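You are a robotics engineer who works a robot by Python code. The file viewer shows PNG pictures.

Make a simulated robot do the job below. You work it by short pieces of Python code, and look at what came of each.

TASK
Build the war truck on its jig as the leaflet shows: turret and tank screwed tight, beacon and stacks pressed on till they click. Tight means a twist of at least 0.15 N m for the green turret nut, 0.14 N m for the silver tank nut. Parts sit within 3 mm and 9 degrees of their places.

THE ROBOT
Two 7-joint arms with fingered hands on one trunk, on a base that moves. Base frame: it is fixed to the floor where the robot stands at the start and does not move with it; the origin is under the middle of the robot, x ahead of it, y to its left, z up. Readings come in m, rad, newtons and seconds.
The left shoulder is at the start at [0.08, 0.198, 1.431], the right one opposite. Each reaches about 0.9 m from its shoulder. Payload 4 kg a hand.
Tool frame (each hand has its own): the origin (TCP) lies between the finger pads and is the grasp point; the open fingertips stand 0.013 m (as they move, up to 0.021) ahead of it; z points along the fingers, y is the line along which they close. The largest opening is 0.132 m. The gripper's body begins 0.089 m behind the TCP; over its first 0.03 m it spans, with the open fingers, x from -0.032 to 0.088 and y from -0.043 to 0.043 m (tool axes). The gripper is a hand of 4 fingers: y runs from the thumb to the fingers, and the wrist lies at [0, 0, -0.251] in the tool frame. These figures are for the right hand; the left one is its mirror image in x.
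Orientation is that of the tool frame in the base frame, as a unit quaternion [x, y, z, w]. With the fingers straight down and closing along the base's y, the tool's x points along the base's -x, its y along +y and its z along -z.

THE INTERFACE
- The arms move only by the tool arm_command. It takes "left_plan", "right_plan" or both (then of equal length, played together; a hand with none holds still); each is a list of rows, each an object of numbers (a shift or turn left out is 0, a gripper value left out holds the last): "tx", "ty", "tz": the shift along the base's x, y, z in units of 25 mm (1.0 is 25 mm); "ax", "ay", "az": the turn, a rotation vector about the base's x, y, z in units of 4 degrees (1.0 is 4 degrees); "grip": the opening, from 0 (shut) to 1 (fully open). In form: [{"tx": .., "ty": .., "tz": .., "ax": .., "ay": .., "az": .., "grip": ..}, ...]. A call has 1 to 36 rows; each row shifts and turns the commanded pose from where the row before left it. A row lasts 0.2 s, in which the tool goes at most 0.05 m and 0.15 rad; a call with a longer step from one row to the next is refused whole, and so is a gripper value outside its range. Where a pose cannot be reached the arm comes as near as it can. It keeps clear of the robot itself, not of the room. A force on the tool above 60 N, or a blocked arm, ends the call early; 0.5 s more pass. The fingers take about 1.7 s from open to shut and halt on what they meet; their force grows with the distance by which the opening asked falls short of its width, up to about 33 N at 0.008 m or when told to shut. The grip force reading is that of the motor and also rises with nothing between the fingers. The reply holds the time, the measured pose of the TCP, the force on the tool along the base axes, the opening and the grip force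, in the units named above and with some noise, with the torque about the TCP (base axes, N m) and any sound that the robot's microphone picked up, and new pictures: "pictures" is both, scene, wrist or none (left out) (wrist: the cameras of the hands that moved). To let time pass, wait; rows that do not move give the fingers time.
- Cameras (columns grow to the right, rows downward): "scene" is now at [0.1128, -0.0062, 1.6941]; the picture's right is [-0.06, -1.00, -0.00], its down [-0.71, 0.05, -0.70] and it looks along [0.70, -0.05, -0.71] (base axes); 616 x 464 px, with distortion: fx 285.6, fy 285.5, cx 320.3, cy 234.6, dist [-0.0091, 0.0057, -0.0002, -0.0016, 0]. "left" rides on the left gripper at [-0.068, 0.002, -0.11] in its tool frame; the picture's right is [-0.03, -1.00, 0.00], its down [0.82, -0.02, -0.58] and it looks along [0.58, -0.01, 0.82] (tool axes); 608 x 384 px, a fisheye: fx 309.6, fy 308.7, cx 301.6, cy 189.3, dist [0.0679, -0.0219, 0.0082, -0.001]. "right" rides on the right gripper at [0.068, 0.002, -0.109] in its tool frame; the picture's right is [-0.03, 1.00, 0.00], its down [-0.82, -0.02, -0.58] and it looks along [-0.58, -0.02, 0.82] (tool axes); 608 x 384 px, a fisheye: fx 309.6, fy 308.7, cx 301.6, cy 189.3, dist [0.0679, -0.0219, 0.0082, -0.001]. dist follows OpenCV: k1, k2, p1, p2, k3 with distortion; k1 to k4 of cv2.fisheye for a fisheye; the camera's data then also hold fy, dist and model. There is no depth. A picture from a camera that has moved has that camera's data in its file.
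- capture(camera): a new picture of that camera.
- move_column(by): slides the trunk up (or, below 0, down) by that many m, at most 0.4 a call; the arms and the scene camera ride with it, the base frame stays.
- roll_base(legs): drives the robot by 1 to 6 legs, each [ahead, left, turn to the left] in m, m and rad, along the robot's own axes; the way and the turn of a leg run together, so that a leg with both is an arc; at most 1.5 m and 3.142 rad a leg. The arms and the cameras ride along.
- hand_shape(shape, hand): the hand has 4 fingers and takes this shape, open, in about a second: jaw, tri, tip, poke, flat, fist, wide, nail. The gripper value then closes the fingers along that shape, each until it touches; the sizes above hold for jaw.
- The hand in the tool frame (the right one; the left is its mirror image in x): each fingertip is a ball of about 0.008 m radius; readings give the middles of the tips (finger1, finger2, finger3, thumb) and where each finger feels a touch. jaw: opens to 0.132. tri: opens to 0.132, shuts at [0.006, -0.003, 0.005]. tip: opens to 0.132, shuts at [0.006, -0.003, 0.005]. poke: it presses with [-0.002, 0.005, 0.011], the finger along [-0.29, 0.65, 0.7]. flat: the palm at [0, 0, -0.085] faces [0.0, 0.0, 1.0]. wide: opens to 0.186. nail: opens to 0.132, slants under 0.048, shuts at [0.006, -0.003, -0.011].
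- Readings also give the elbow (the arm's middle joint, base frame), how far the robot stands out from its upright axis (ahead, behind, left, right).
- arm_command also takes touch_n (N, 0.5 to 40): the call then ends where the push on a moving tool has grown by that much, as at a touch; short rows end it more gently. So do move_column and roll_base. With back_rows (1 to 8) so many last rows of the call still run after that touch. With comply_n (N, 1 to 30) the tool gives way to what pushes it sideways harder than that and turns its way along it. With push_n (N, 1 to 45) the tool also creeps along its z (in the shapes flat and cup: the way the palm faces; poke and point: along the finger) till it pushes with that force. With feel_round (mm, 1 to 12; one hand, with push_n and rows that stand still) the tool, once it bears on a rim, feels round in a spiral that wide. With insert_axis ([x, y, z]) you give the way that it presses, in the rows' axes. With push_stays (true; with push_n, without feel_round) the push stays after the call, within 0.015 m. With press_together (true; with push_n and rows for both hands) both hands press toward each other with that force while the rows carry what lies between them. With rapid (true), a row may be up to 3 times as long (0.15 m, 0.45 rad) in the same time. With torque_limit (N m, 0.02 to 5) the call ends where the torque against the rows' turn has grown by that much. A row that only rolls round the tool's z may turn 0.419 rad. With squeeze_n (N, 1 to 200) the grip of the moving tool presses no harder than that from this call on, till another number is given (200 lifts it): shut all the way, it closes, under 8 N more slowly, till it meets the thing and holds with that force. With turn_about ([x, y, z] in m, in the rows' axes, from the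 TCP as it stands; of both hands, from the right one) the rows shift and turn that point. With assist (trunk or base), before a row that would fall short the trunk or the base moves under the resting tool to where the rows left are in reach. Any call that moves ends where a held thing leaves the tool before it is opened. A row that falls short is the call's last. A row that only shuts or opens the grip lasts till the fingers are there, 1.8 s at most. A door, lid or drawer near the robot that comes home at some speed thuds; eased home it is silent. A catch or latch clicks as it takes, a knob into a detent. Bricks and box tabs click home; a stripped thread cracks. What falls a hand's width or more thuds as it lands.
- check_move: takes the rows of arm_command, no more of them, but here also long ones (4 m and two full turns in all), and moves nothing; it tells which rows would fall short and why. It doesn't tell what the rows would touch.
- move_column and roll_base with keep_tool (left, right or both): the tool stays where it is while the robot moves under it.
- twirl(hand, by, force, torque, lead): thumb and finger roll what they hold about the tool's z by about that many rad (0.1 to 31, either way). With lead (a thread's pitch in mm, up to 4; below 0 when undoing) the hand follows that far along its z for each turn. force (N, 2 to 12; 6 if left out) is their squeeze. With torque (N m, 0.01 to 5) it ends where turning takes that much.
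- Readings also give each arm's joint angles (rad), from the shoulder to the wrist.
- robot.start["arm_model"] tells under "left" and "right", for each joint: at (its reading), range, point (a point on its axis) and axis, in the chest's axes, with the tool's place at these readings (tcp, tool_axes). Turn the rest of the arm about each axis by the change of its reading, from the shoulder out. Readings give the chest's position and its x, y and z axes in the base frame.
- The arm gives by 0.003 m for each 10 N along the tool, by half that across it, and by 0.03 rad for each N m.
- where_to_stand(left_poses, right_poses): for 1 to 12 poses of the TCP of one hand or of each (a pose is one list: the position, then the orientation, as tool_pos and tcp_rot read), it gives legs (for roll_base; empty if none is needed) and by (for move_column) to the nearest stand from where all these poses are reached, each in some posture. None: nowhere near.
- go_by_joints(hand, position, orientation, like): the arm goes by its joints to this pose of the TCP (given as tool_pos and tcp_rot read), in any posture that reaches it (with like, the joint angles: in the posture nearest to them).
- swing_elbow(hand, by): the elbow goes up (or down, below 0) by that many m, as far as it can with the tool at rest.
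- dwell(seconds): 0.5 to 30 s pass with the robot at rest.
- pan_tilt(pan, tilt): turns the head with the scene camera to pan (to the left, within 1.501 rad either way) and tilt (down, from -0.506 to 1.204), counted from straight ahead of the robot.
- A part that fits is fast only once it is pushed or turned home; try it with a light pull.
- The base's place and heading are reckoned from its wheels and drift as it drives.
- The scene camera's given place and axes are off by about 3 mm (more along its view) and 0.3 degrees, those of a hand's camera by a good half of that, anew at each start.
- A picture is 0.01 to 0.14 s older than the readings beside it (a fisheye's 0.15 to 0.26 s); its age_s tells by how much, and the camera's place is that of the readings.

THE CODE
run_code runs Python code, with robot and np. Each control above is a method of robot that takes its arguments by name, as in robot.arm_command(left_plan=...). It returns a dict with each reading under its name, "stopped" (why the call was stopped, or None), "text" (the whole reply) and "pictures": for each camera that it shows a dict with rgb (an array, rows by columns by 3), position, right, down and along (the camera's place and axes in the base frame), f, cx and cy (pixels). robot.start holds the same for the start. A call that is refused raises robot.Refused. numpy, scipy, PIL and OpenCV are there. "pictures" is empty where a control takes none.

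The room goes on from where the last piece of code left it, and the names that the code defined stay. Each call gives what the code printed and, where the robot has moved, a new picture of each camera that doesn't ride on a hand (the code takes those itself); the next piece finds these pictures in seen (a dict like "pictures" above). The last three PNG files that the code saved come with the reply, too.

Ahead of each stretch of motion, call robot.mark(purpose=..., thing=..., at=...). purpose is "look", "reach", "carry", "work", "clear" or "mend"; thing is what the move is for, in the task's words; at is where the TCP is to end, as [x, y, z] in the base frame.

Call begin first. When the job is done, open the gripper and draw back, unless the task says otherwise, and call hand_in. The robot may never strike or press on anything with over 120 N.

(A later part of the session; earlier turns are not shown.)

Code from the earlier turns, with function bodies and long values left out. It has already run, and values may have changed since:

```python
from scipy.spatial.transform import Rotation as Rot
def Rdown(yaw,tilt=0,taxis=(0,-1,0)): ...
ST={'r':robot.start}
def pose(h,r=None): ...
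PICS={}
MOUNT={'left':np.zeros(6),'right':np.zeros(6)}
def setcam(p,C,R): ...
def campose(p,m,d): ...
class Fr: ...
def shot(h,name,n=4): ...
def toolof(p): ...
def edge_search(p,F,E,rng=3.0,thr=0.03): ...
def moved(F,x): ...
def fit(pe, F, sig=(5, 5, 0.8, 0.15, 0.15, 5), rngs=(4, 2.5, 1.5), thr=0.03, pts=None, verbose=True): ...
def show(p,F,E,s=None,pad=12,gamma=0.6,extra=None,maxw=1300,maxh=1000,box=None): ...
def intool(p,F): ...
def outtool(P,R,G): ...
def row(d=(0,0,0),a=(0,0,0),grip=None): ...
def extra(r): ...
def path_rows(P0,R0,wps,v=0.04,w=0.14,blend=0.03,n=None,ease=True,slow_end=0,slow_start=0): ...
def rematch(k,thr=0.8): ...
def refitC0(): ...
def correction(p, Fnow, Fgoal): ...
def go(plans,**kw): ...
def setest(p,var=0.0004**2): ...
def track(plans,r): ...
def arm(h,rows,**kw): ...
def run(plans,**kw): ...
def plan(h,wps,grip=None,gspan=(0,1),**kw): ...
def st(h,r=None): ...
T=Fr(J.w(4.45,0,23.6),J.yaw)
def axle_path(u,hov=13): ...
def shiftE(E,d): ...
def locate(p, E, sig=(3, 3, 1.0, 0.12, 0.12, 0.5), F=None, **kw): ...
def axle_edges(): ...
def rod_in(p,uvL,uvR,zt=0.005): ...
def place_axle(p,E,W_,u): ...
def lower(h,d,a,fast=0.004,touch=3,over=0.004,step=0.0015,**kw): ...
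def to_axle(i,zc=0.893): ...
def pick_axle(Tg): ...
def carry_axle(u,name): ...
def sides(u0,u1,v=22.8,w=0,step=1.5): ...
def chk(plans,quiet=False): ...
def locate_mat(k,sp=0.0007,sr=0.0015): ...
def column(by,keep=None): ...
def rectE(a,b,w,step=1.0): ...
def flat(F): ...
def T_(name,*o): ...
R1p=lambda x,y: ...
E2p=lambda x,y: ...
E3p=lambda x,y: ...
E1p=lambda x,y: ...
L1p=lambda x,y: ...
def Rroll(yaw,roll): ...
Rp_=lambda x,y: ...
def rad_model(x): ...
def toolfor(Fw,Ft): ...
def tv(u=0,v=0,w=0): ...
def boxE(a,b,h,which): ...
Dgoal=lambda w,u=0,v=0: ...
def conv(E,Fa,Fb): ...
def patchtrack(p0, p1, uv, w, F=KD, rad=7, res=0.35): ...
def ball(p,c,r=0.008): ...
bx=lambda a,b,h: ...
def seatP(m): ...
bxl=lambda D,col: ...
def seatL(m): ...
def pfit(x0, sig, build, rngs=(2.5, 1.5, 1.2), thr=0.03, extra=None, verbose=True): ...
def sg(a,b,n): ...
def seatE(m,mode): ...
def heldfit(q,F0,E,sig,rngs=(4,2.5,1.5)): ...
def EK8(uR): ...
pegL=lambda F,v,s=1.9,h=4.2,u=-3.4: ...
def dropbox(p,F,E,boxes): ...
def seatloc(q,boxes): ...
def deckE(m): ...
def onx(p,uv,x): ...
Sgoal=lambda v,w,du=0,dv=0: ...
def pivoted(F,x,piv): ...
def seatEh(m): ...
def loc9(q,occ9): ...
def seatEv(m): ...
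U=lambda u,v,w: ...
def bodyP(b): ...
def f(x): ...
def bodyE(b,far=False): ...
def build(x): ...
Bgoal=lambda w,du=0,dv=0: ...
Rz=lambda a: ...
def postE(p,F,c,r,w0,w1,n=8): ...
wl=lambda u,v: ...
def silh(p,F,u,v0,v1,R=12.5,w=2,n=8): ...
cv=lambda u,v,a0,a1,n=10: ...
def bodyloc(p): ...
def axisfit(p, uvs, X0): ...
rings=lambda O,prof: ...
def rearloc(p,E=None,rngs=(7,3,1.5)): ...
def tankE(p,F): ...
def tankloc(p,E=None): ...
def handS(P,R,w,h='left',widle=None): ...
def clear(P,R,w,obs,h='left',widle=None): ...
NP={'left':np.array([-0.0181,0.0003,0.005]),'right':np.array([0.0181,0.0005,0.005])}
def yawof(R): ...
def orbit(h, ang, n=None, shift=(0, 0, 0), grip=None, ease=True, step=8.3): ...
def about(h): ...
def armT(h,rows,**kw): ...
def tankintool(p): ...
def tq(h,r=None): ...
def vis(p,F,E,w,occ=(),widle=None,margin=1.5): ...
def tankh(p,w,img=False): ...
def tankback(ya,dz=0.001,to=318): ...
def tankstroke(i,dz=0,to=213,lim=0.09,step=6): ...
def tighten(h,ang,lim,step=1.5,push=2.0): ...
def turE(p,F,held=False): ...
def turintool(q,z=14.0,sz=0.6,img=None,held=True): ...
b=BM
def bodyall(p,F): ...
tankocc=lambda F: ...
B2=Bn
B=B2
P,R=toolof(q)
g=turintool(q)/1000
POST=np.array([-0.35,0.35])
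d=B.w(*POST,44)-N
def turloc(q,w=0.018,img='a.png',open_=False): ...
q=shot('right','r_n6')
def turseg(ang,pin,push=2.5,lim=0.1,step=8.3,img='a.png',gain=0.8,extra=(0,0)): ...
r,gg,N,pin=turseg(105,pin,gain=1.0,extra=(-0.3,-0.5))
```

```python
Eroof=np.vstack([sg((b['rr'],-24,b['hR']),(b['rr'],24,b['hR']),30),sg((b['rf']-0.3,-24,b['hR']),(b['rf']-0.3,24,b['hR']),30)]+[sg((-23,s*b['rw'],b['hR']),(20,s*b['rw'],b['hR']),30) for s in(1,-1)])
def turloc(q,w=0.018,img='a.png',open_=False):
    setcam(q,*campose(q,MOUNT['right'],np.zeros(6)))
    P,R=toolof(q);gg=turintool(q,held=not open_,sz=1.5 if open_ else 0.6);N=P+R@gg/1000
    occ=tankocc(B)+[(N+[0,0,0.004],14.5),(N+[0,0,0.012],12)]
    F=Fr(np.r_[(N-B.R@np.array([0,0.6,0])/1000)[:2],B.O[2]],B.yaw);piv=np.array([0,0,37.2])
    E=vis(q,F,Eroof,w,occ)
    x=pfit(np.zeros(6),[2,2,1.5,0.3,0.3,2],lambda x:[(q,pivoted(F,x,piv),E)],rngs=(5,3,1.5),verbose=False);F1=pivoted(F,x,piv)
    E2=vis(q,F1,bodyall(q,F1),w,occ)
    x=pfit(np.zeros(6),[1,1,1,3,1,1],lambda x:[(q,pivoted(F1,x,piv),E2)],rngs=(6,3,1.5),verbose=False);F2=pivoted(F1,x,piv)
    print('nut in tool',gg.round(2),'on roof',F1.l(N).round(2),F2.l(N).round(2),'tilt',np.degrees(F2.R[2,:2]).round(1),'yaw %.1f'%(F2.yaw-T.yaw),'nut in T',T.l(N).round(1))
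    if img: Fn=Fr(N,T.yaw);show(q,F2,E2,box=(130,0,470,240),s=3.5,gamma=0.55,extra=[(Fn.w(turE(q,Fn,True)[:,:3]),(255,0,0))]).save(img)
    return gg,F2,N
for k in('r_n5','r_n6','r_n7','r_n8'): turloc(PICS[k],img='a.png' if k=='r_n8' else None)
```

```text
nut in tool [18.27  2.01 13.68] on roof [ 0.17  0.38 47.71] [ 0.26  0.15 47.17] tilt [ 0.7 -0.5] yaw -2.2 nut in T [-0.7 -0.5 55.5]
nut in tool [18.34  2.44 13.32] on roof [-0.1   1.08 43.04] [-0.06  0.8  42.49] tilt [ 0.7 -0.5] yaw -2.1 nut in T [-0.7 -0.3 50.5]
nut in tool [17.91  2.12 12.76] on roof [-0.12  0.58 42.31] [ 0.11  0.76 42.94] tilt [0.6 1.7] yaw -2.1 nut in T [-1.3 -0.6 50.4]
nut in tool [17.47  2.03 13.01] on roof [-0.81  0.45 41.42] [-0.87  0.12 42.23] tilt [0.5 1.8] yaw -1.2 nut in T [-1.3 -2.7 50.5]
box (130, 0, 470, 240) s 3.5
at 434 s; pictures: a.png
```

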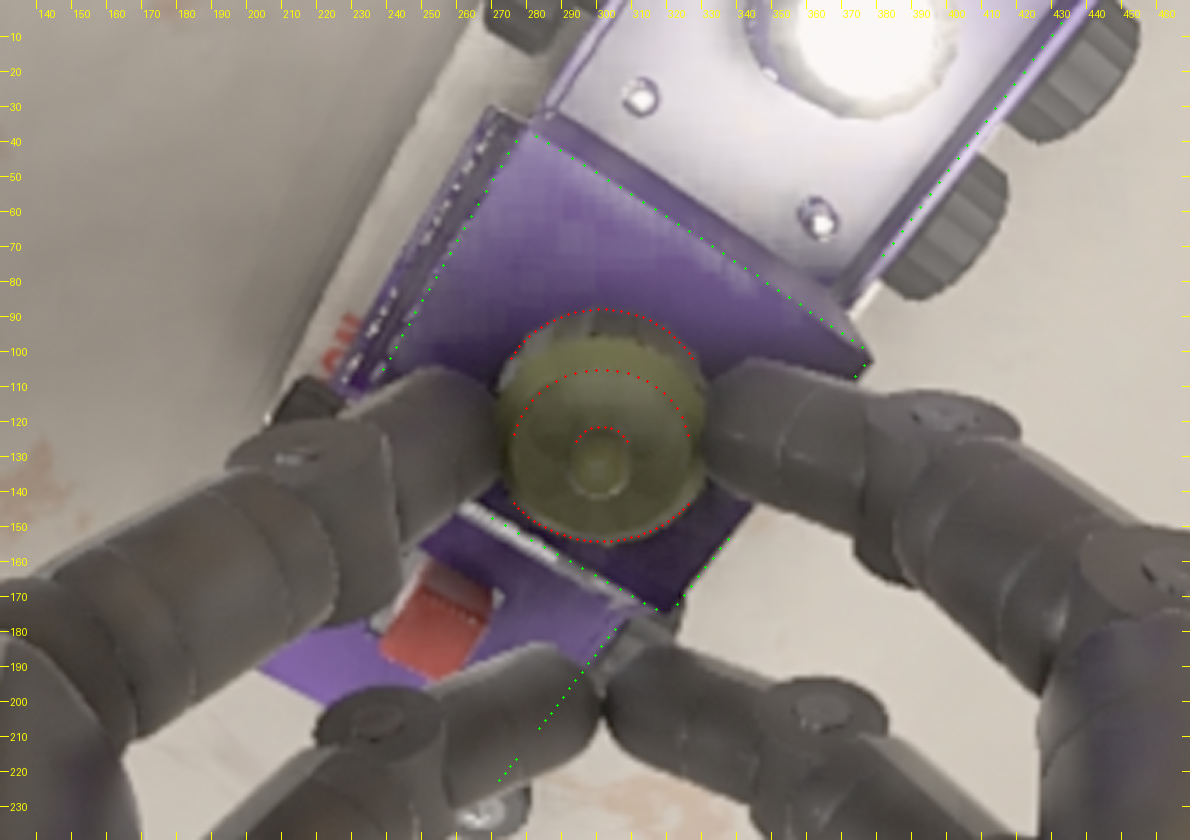

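```python
def turseg(ang,sh,push=2.0,lim=0.1,step=8.3,img='a.png'):
    rows=orbit('right',-ang,step=step);n=len(rows);m=max(3,n//2)
    for x in rows[:m]: x['tx']+=sh[0]/0.025/m;x['ty']+=sh[1]/0.025/m
    r=armT('right',rows+[row()]*2,push_n=push,torque_limit=lim)
    print('yaw %.1f'%yawof(pose('right')[1]),'z',r['right_tool_pos'][2],'q7',r['right_joint angles'][6],tq('right'),r['stopped'],[l for l in r['text'].split('\n') if 'sound' in l or 'hear' in l or 'crack' in l])
    q=shot('right','r_nk');return (r,)+turloc(q,img=img)
r,gg,F2,N=turseg(115,np.array([0.0016,0.0]));PICS['r_n9']=PICS['r_nk']
```

```text
yaw -170.2 z 0.9071 q7 2.861 (0.02, array([ 1.99, -2.63,  2.12])) None []
nut in tool [17.89  2.99 13.32] on roof [-0.58  0.95 41.95] [-0.73  0.7  41.2 ] tilt [0.6 0.1] yaw -1.7 nut in T [-0.5 -1.  48.7]
box (130, 0, 470, 240) s 3.5
at 438 s; pictures: scene, a.png
```

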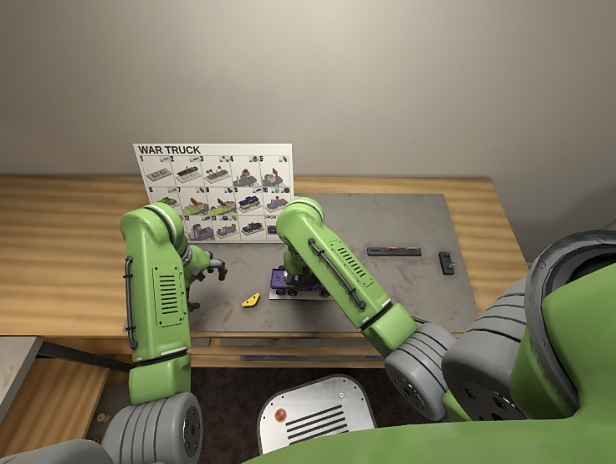

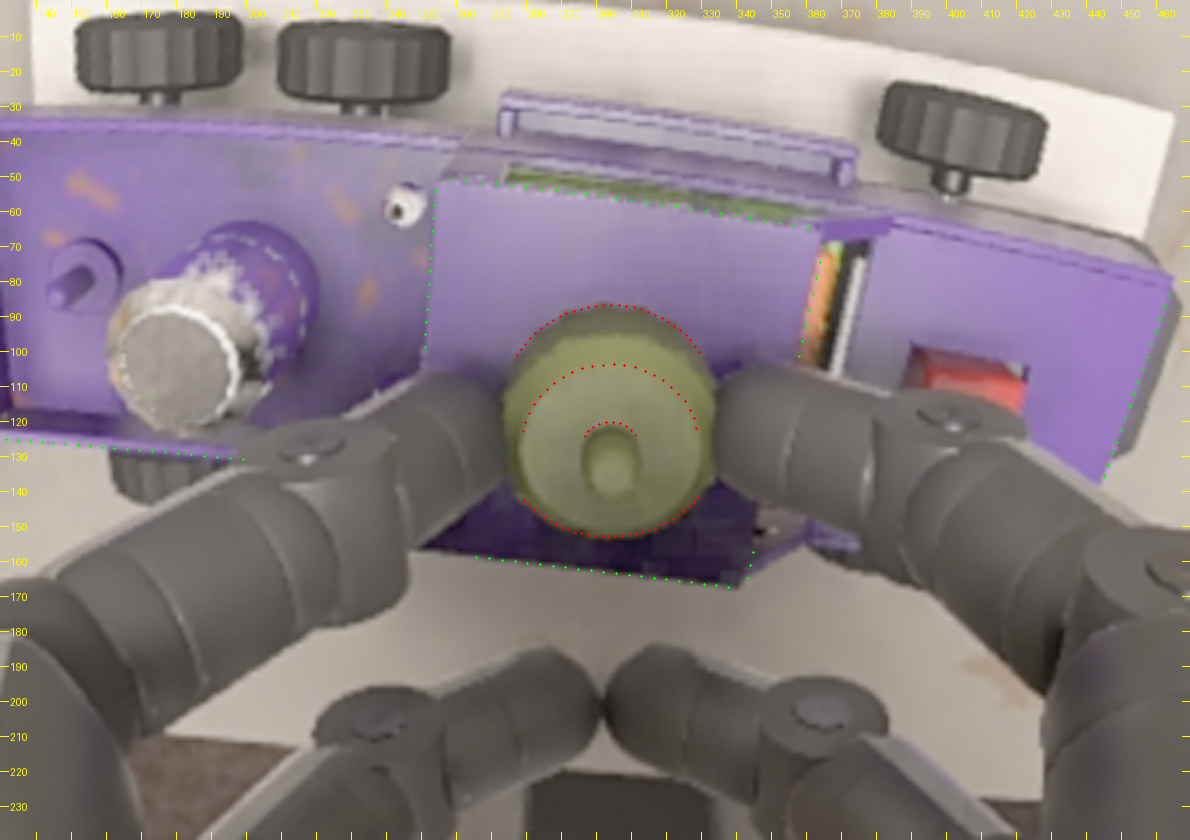

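```python
import inspect
q=shot('right','r_t0');gg,F2,N=turloc(q,img='a.png')
st('right');print(NP)
print(ST['r']['text'])
```

```text
nut in tool [17.9   3.   13.29] on roof [-0.59  0.99 42.01] [-0.73  0.72 41.22] tilt [0.6 0.1] yaw -1.7 nut in T [-0.5 -1.  48.7]
box (130, 0, 470, 240) s 3.5
t 438.3 right [ 0.5976 -0.1238  0.9071] est [ 0.5976 -0.1238  0.9071] yaw -170.2 F [2.1, -3.1, 1.9] M [-0.04, -0.05, -0.03] w 0.0172 gf 6.2 ['stops so far: 1'] [('right_touch', [[0.0184, 0.0158, 0.0046], None, None, [0.0187, -0.0111, 0.0051]])]
{'left': array([-0.0181,  0.0003,  0.005 ]), 'right': array([0.0183, 0.002 , 0.005 ])}
time: 438.3
left_tool_pos: [0.5548, 0.1252, 0.931]
left_tcp_rot: [-0.5, 0.866, 0.003, 0.0]
left_wrist_force: [-0.1, -0.7, -0.1]
left_mean force: [0.02, -0.18, 0.12]
left_moment: [0.03, -0.01, -0.03]
left_gripper_width: 0.0686
left_grip_force: 0.1
left_shape: tip
left_fingertips: [[-0.0176, 0.0425, 0.0049], [0.0183, 0.0417, 0.0045], [0.0178, -0.0426, 0.0046], [-0.019, -0.0422, 0.0046]]
left_joint angles: [-0.056, -0.614, 1.468, 1.042, 2.203, 2.431, -1.726]
left_elbow: [0.2635, 0.044, 1.1196]
right_tool_pos: [0.5976, -0.1238, 0.9071]
right_tcp_rot: [0.996, 0.085, 0.001, 0.001]
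right_wrist_force: [2.1, -3.1, 1.9]
right_mean force: [1.99, -2.63, 2.12]
right_moment: [-0.04, -0.05, -0.03]
right_gripper_width: 0.0172
right_grip_force: 6.2
right_shape: jaw
right_fingertips: [[0.018, 0.0206, 0.0053], [-0.0174, 0.0083, 0.0009], [-0.0182, -0.0075, 0.0022], [0.0178, -0.0178, 0.0047]]
right_touch: [[0.0184, 0.0158, 0.0046], -, -, [0.0187, -0.0111, 0.0051]]
right_joint angles: [-0.387, -0.792, 1.679, 0.852, 0.745, -2.157, 2.861]
right_elbow: [0.3614, -0.3211, 1.146]
right joints allow a turn about the tool's z of: [0.0, -6.283]
trunk travel left (down, up): [-0.75, 0.09]
robot x, y, heading: [0.1976, -0.1812, 0.314]
stands out: [0.511, 0.275, 0.275, 0.316]
chest position: [0.1997, -0.1825, 1.3411]
chest axes: [[0.9492, 0.3146, -0.0012], [-0.3146, 0.9492, 0.0005], [0.0013, -0.0001, 1.0]]
head pan, tilt: [-0.281, 1.0]
stops so far: 1
at 438 s; pictures: a.png
```

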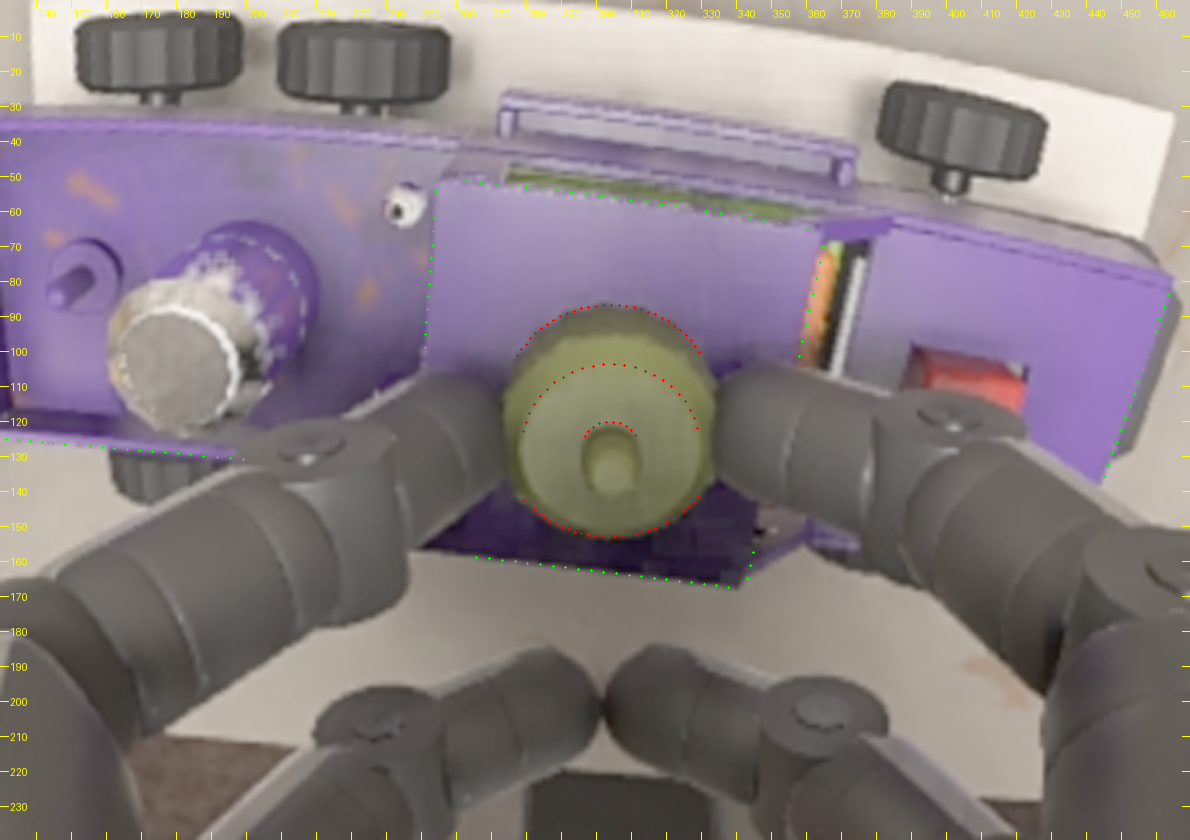

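```python
P,R=pose('right');Pn=P+R@NP['right']
Rn=Rdown(178);tgt=Pn-Rn@NP['right']+[0,0,0.001]
robot.mark(purpose='work',thing='green turret nut',at=[float(x) for x in tgt])
G=0.033/0.132
rows=[row(grip=G)]+orbit('right',348,shift=(0,0,0.001),grip=G,step=15)
print(len(rows))
try:
    r=armT('right',rows+[row()]*2,rapid=True)
except robot.Refused as e: print(e)
st('right');print(r['stopped'],r['right_joint angles'])
q=shot('right','r_t1');gg,F2,N=turloc(q,img='a.png',open_=True)
```

```text
26
t 445.9 right [ 0.5978 -0.1188  0.9079] est [ 0.5978 -0.1188  0.9079] yaw 177.8 F [0.7, -0.4, 0.3] M [-0.02, 0.0, -0.01] w 0.0317 gf 0.1 ['stops so far: 1'] []
None [-0.394, -0.333, 0.819, 1.571, 1.255, -2.819, -2.705]
nut in tool [18.93  3.66 13.96] on roof [-0.63  0.59 41.07] [-0.51  0.48 40.91] tilt [ 0.8 -0.5] yaw -2.0 nut in T [-1.2  0.1 48.5]
box (130, 0, 470, 240) s 3.5
at 446 s; pictures: scene, a.png
```

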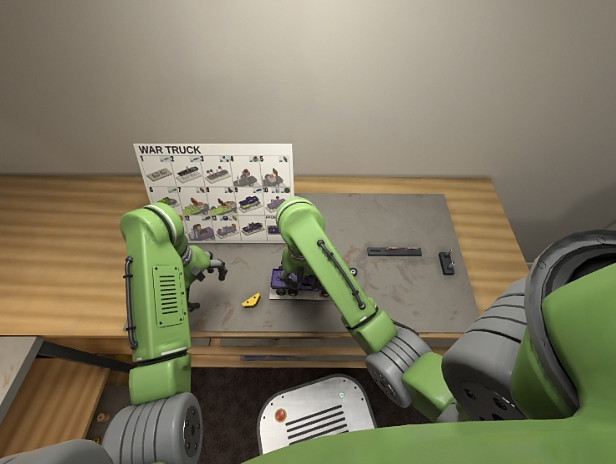

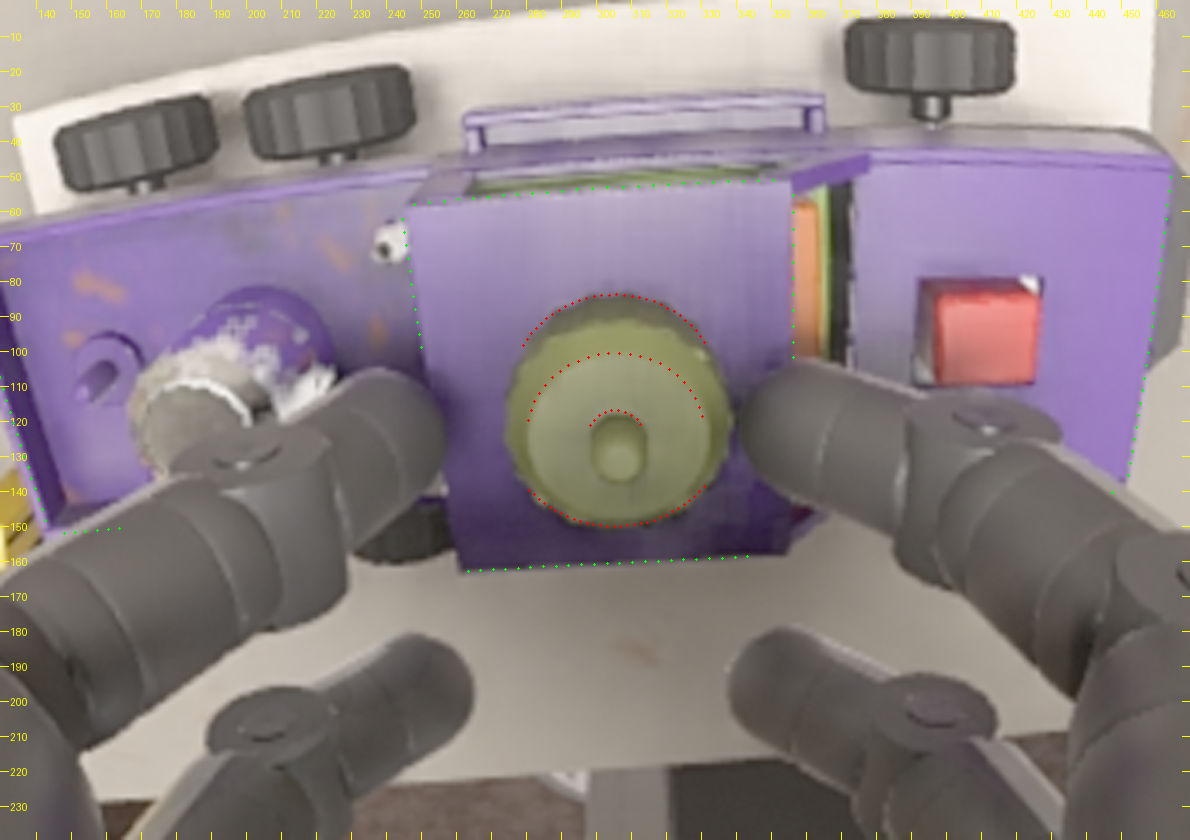

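```python
def regrip(gg,tgt=(18.3,1.6,13.5),sq=6,gain=1.0):
    P,R=pose('right');d=R@(gg-np.array(tgt))/1000*gain
    r=arm('right',[row(d/2),row(d/2),row(),row(grip=0.012/0.132),row(),row()],squeeze_n=sq)
    print('shift',(d*1000).round(2),tq('right'),r['right_gripper_width'],r['right_grip_force'],r['right_touch'])
    q=shot('right','r_nk');return turloc(q,img='a.png')
gg,F2,N=regrip(gg)
```

```text
shift [ 0.55 -2.08 -0.46] (-0.036, array([ 0.11, -0.77,  0.22])) 0.0188 6.1 [[0.0191, 0.0142, 0.0052], None, None, [0.0181, -0.0118, 0.0049]]
nut in tool [18.1   1.75 13.13] on roof [-0.38  0.83 41.34] [-0.34  0.71 41.02] tilt [ 0.7 -0.2] yaw -1.9 nut in T [-0.5 -0.3 48.7]
box (130, 0, 470, 240) s 3.5
at 448 s; pictures: scene, a.png
```

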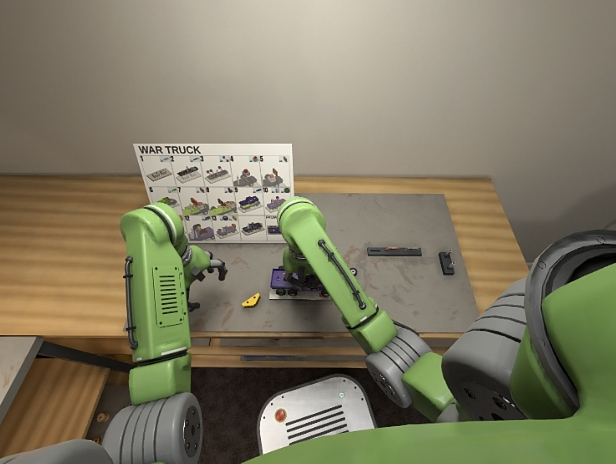

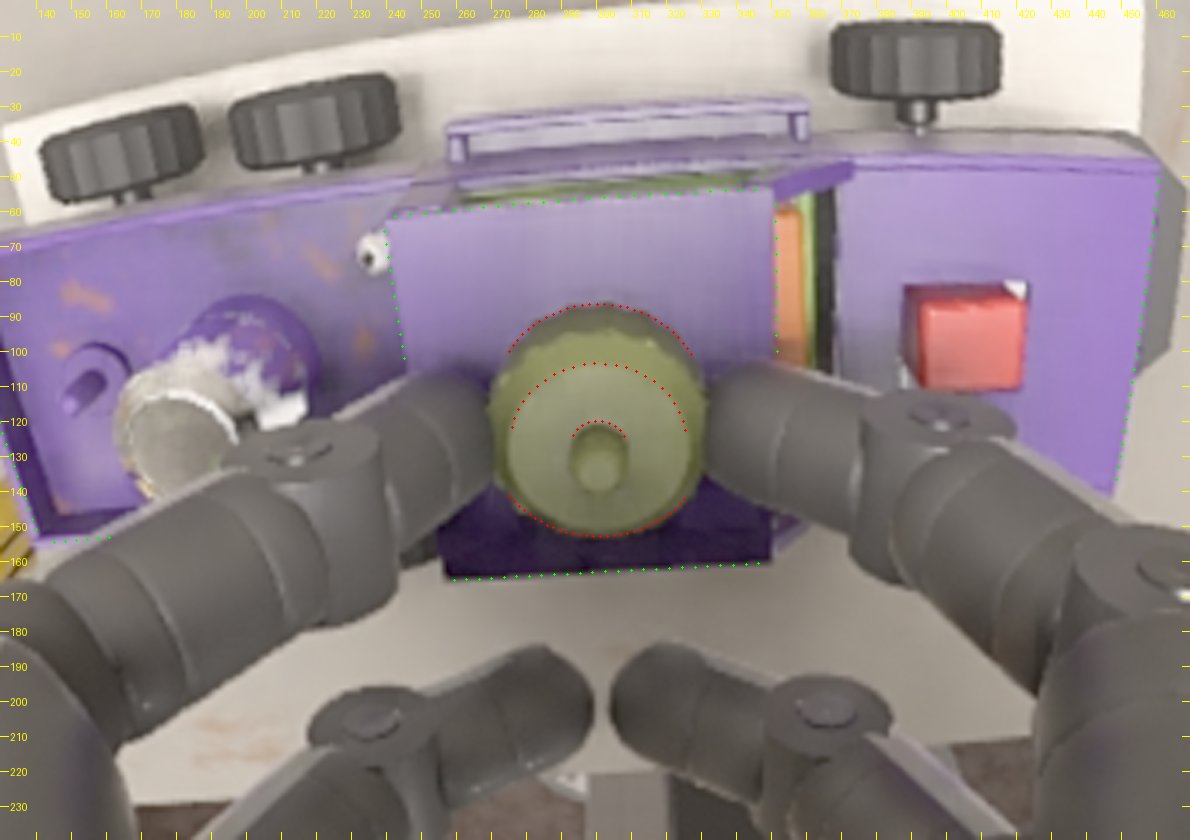

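```python
def stroke(angs,lim=0.1,step=8.3,k=0.0005,push=2.0):
    ims=[]
    for i,a in enumerate(angs):
        F=tq('right')[1];sh=np.clip(F[:2]*k,-0.0018,0.0018)
        r,gg,F2,N=turseg(a,sh,push=push,lim=lim,step=step,img='s%d.png'%i)
        F=tq('right')[1];tilt=np.degrees(np.linalg.norm(F2.R[2,:2]))
        if r['stopped'] or np.linalg.norm(F[:2])>4.5 or tilt>3 or abs(gg[0]-18.3)>1.8: print('pause');break
    return r,gg,F2,N
r,gg,F2,N=stroke([115,115,115])
```

```text
yaw 62.7 z 0.9066 q7 -1.028 (0.017, array([-0.31,  2.16,  1.73])) None []
nut in tool [17.42  2.09 12.  ] on roof [-0.16  0.52 41.32] [-0.12  0.78 41.02] tilt [1.4 1. ] yaw -2.4 nut in T [ 0.6 -0.5 50. ]
box (130, 0, 470, 240) s 3.5
yaw -52.1 z 0.9057 q7 0.745 (0.017, array([ 1.9 , -0.28,  1.55])) None []
nut in tool [17.56  1.8  12.03] on roof [-0.7   0.22 40.65] [-0.76  0.31 40.74] tilt [-0.9  1. ] yaw -1.4 nut in T [-0.2 -1.  47.9]
box (130, 0, 470, 240) s 3.5
yaw -166.7 z 0.9043 q7 2.779 (0.039, array([ 0.13, -1.01,  1.66])) None []
nut in tool [17.23  2.34 11.99] on roof [-0.66  0.59 39.95] [-1.13 -0.37 37.64] tilt [1.  1.1] yaw -1.6 nut in T [-1.8 -0.6 48.1]
box (130, 0, 470, 240) s 3.5
at 459 s; pictures: scene, s0.png, s1.png, s2.png
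```

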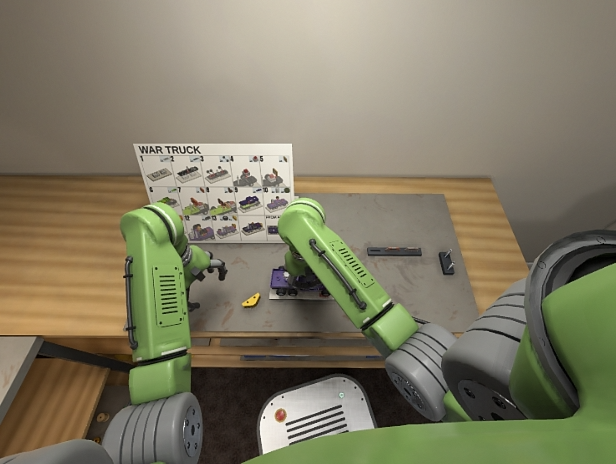

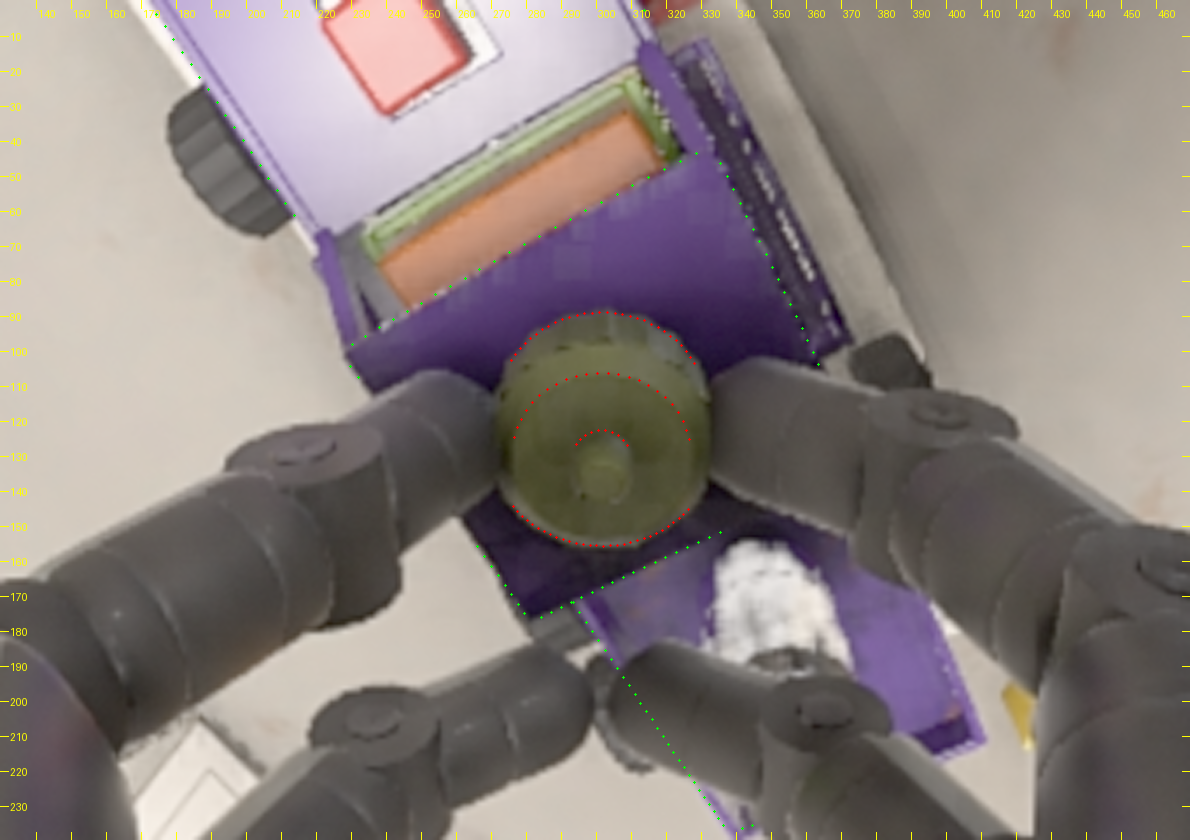

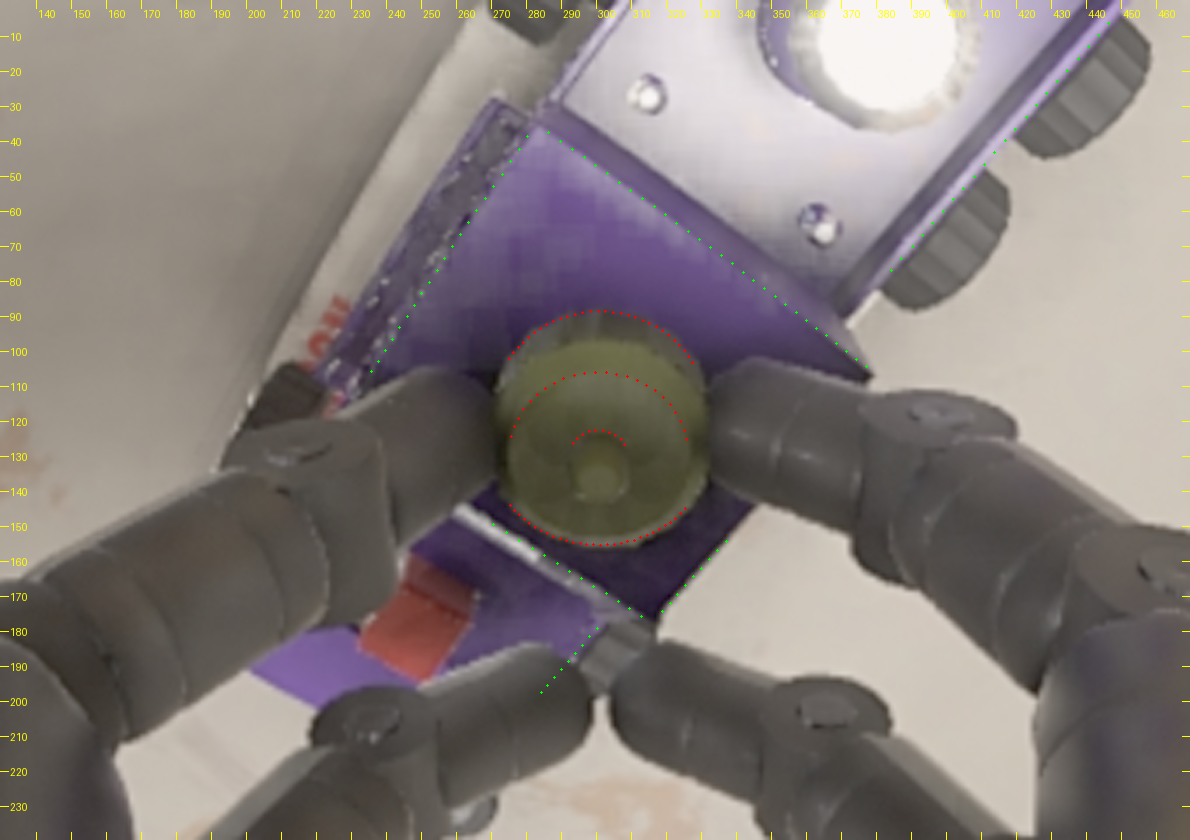

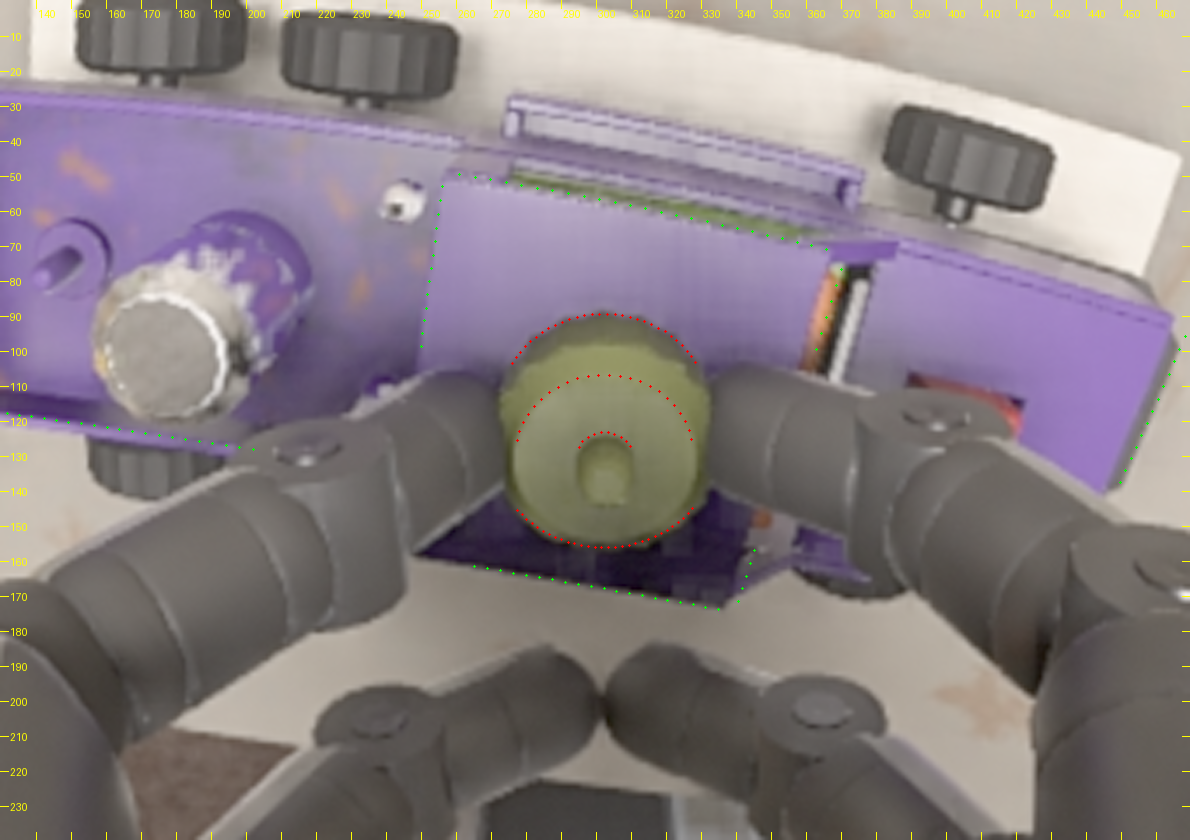

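```python
def back(to=178,lift=0.002,side=(0,0)):
    P,R=pose('right');y=yawof(R);ang=(to-y)%360
    if ang<200: ang+=360
    G=0.033/0.132
    rows=[row(grip=G)]+orbit('right',ang,shift=(side[0],side[1],lift),grip=G,step=15)
    r=armT('right',rows+[row()]*2,rapid=True)
    print('ang',ang,'yaw',yawof(pose('right')[1]),r['stopped'],r['right_joint angles'],tq('right'),pose('right')[0])
    q=shot('right','r_t1');return turloc(q,img='b.png',open_=True)
gg,F2,N=back(side=(0.0007,-0.0012))
```

```text
ang 344.6743355052154 yaw 177.93757259890992 None [-0.384, -0.396, 0.927, 1.487, 1.159, -2.709, -2.813] (0.0, array([ 0.19, -0.04, -0.02])) [ 0.5993 -0.1221  0.906 ]
nut in tool [17.97  1.29 11.9 ] on roof [-0.11  0.43 40.14] [-0.2   0.75 40.68] tilt [ 0.9 -0.3] yaw -0.9 nut in T [-0.7  0.5 48.7]
box (130, 0, 470, 240) s 3.5
at 467 s; pictures: scene, b.png
```

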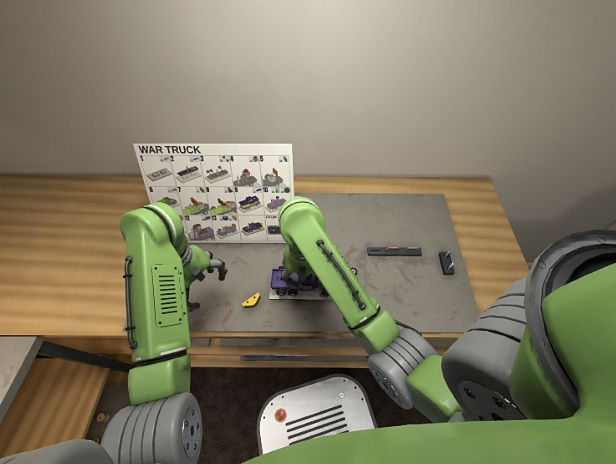

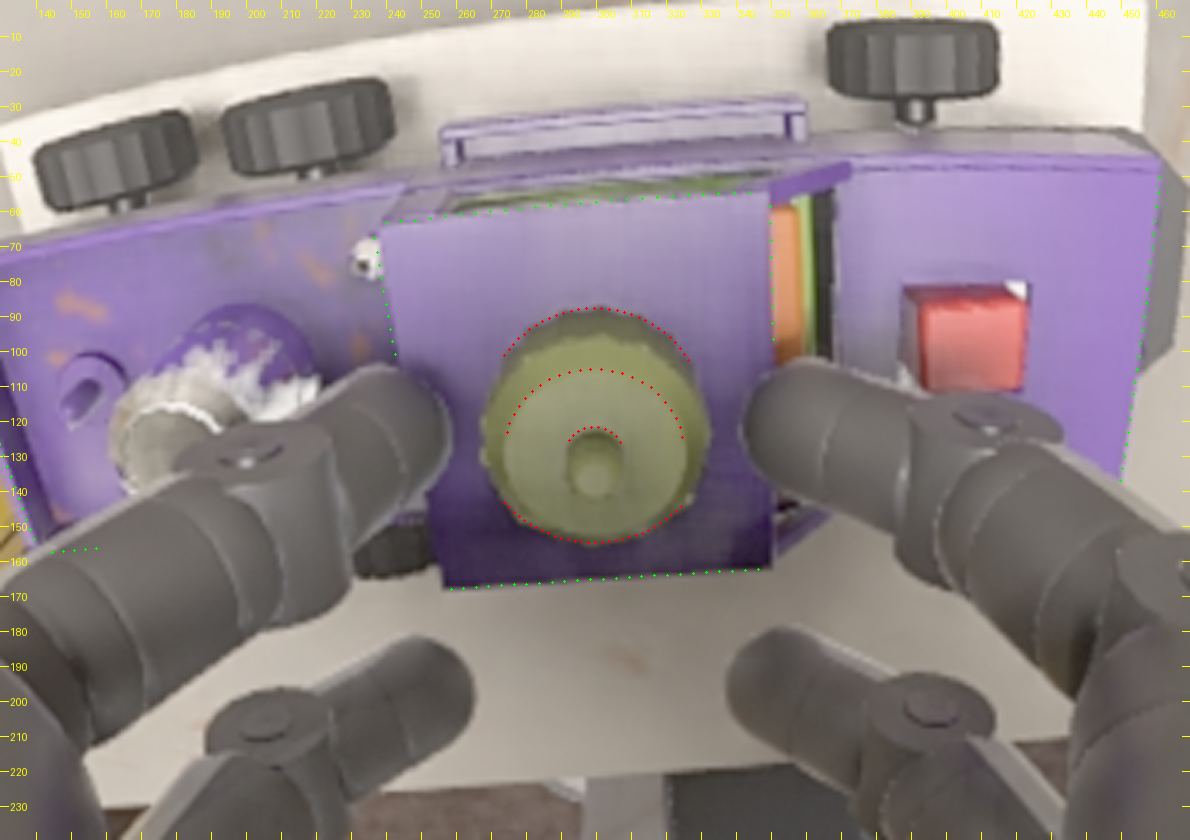

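```python
gg,F2,N=regrip(gg,tgt=(18.3,1.6,14.0),sq=8)
r,gg,F2,N=stroke([115,115,115],push=1.3)
```

```text
shift [-0.32  0.32  2.1 ] (-0.035, array([ 0.26, -0.31,  0.23])) 0.0168 8.0 [[0.0185, 0.0136, 0.0045], None, None, [0.0177, -0.012, 0.0048]]
nut in tool [17.3   1.94 14.04] on roof [-0.27  1.   41.33] [-0.26  0.94 41.08] tilt [ 0.8 -0.2] yaw -1.1 nut in T [-0.9  0.8 49.2]
box (130, 0, 470, 240) s 3.5
yaw 62.8 z 0.9083 q7 -1.077 (-0.019, array([-2.11,  0.83,  1.34])) None []
nut in tool [17.27  2.14 13.58] on roof [ 0.11  0.4  41.39] [ 0.13  0.49 41.06] tilt [1.1 0.4] yaw -1.9 nut in T [ 0.2  0.8 49.2]
box (130, 0, 470, 240) s 3.5
yaw -52.1 z 0.9064 q7 0.716 (0.015, array([1.24, 1.6 , 1.61])) None []
nut in tool [17.15  2.25 13.57] on roof [-0.99 -0.04 40.91] [-0.99  0.38 40.74] tilt [-0.9  1.5] yaw -1.4 nut in T [-0.4 -0.6 47.9]
box (130, 0, 470, 240) s 3.5
yaw -167.4 z 0.9072 q7 2.801 (0.04, array([ 1.43, -2.06,  0.72])) None []
nut in tool [17.39  2.41 13.6 ] on roof [-0.61  0.81 40.62] [-0.76  0.51 40.01] tilt [ 0.6 -0.4] yaw -1.4 nut in T [-0.8 -0.3 48.2]
box (130, 0, 470, 240) s 3.5
at 480 s; pictures: scene, s0.png, s1.png, s2.png
```

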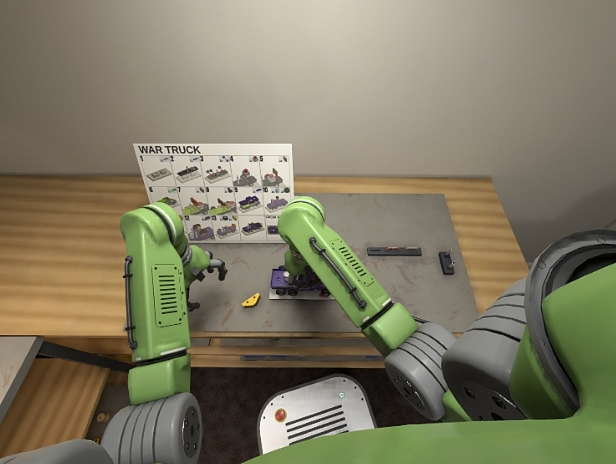

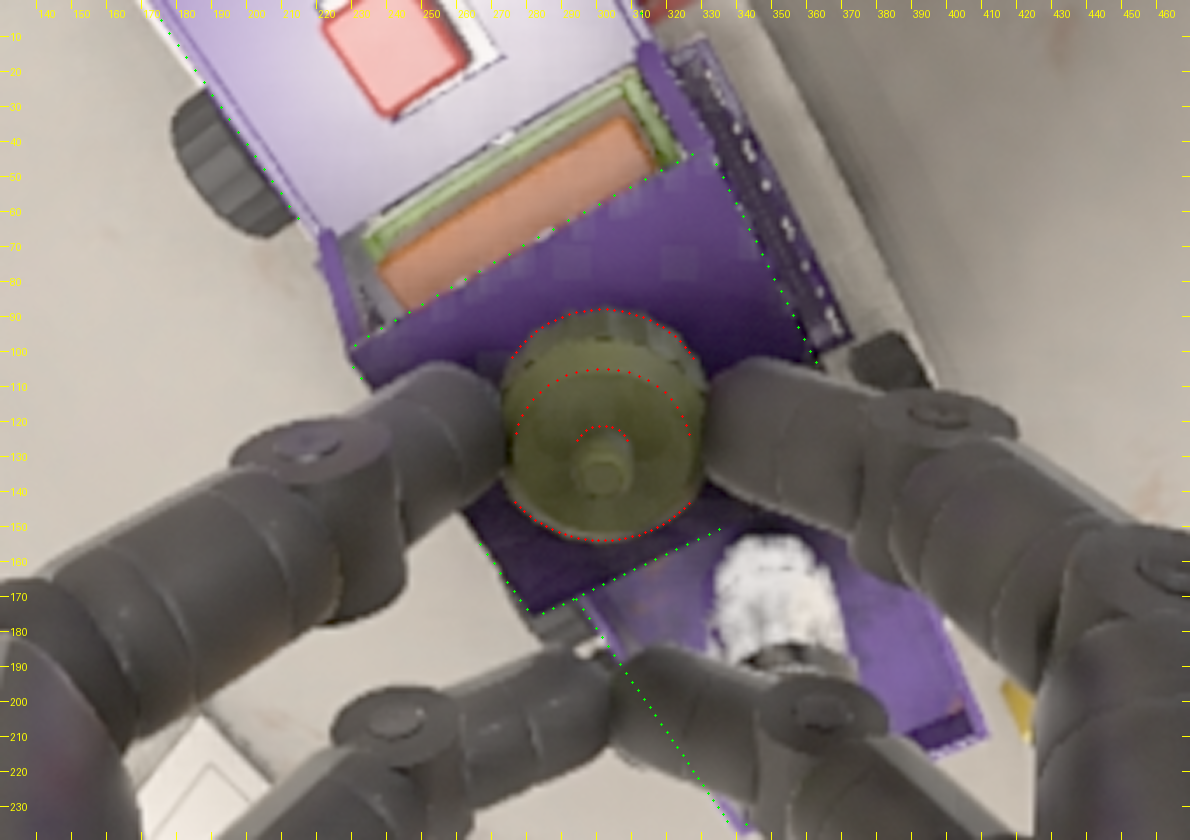

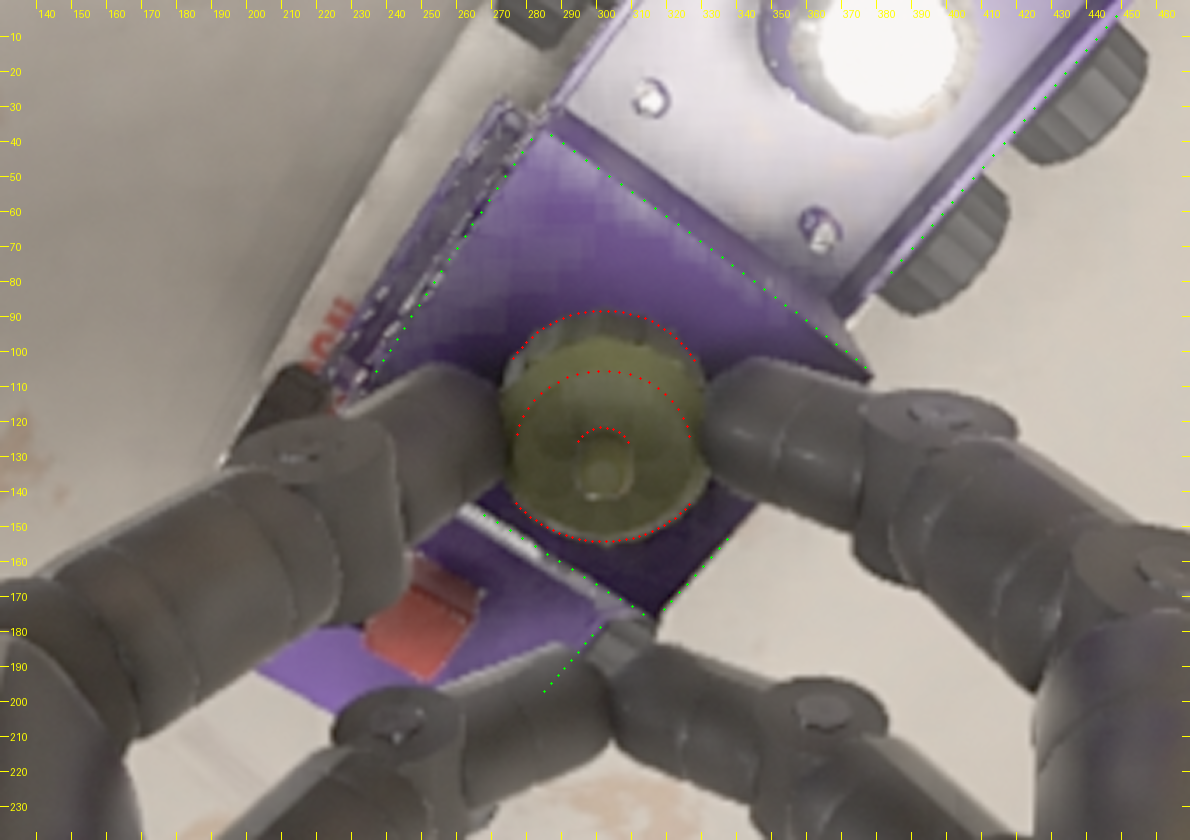

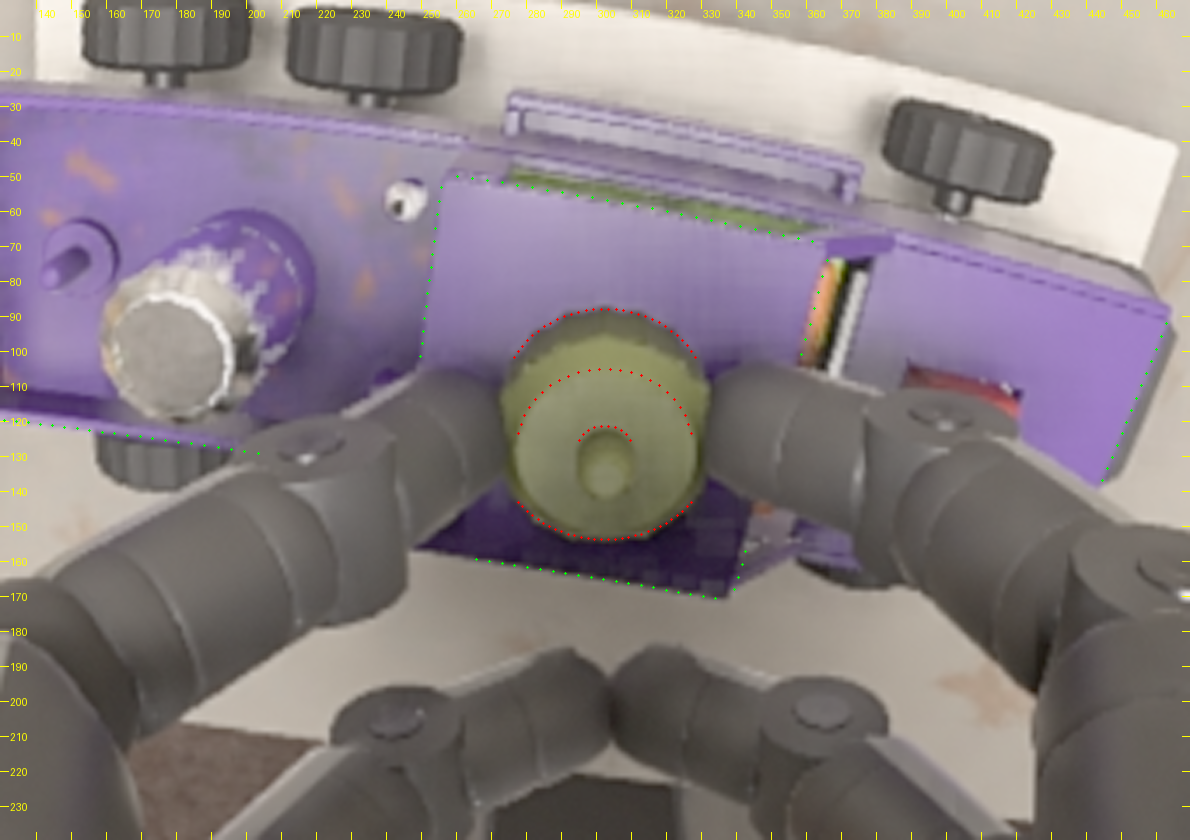

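```python
gg,F2,N=back(lift=0.0005,side=(0.0007,-0.0012))
if np.abs(gg-np.array([18.3,1.6,14])).max()<3:
    gg,F2,N=regrip(gg,tgt=(18.6,1.6,14.0),sq=8)
    r,gg,F2,N=stroke([115,115,115],push=1.3,lim=0.09)
```

```text
ang 345.37024367712314 yaw 178.28125723080908 None [-0.384, -0.36, 0.866, 1.531, 1.211, -2.768, -2.768] (-0.016, array([-0.15, -0.21,  0.26])) [ 0.5994 -0.1207  0.9072]
nut in tool [17.27  1.65 12.83] on roof [-0.32  1.05 40.7 ] [-0.4   0.88 40.27] tilt [ 0.7 -0.3] yaw -0.7 nut in T [-1.3 -0.2 49.3]
box (130, 0, 470, 240) s 3.5
shift [-1.33 -0.01  1.17] (-0.059, array([-0.18, -0.59,  0.32])) 0.0175 8.3 [[0.0194, 0.0134, 0.006], None, None, [0.0193, -0.0134, 0.0057]]
nut in tool [19.54  1.15 14.77] on roof [-0.34  1.11 41.01] [-0.25  0.93 40.47] tilt [ 0.8 -0.2] yaw -0.4 nut in T [-1.5  1.1 48.7]
box (130, 0, 470, 240) s 3.5
yaw 62.9 z 0.9087 q7 -1.054 (0.037, array([0.43, 4.32, 1.57])) None []
nut in tool [18.23  0.96 14.27] on roof [ 0.06  0.27 40.56] [ 0.09  0.36 40.57] tilt [0.8 0.9] yaw -1.6 nut in T [ 0.9 -0.7 48.4]
box (130, 0, 470, 240) s 3.5
yaw -51.8 z 0.9082 q7 0.723 (0.021, array([ 1.82, -1.76,  0.95])) None []
nut in tool [18.21  1.16 14.22] on roof [ 1.98  0.75 35.86] [ 2.41  0.68 34.9 ] tilt [2.2 0.2] yaw -2.5 nut in T [-0.7 -2.7 48.6]
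box (130, 0, 470, 240) s 3.5
yaw -166.9 z 0.9067 q7 2.791 (0.018, array([ 1.05, -2.51,  1.2 ])) None []
nut in tool [18.78  2.23 14.01] on roof [-0.7   0.62 39.32] [-1.18  0.02 37.51] tilt [1.2 1. ] yaw -1.6 nut in T [-0.8  0.1 47.3]
box (130, 0, 470, 240) s 3.5
at 500 s; pictures: scene, s0.png, s1.png, s2.png
```

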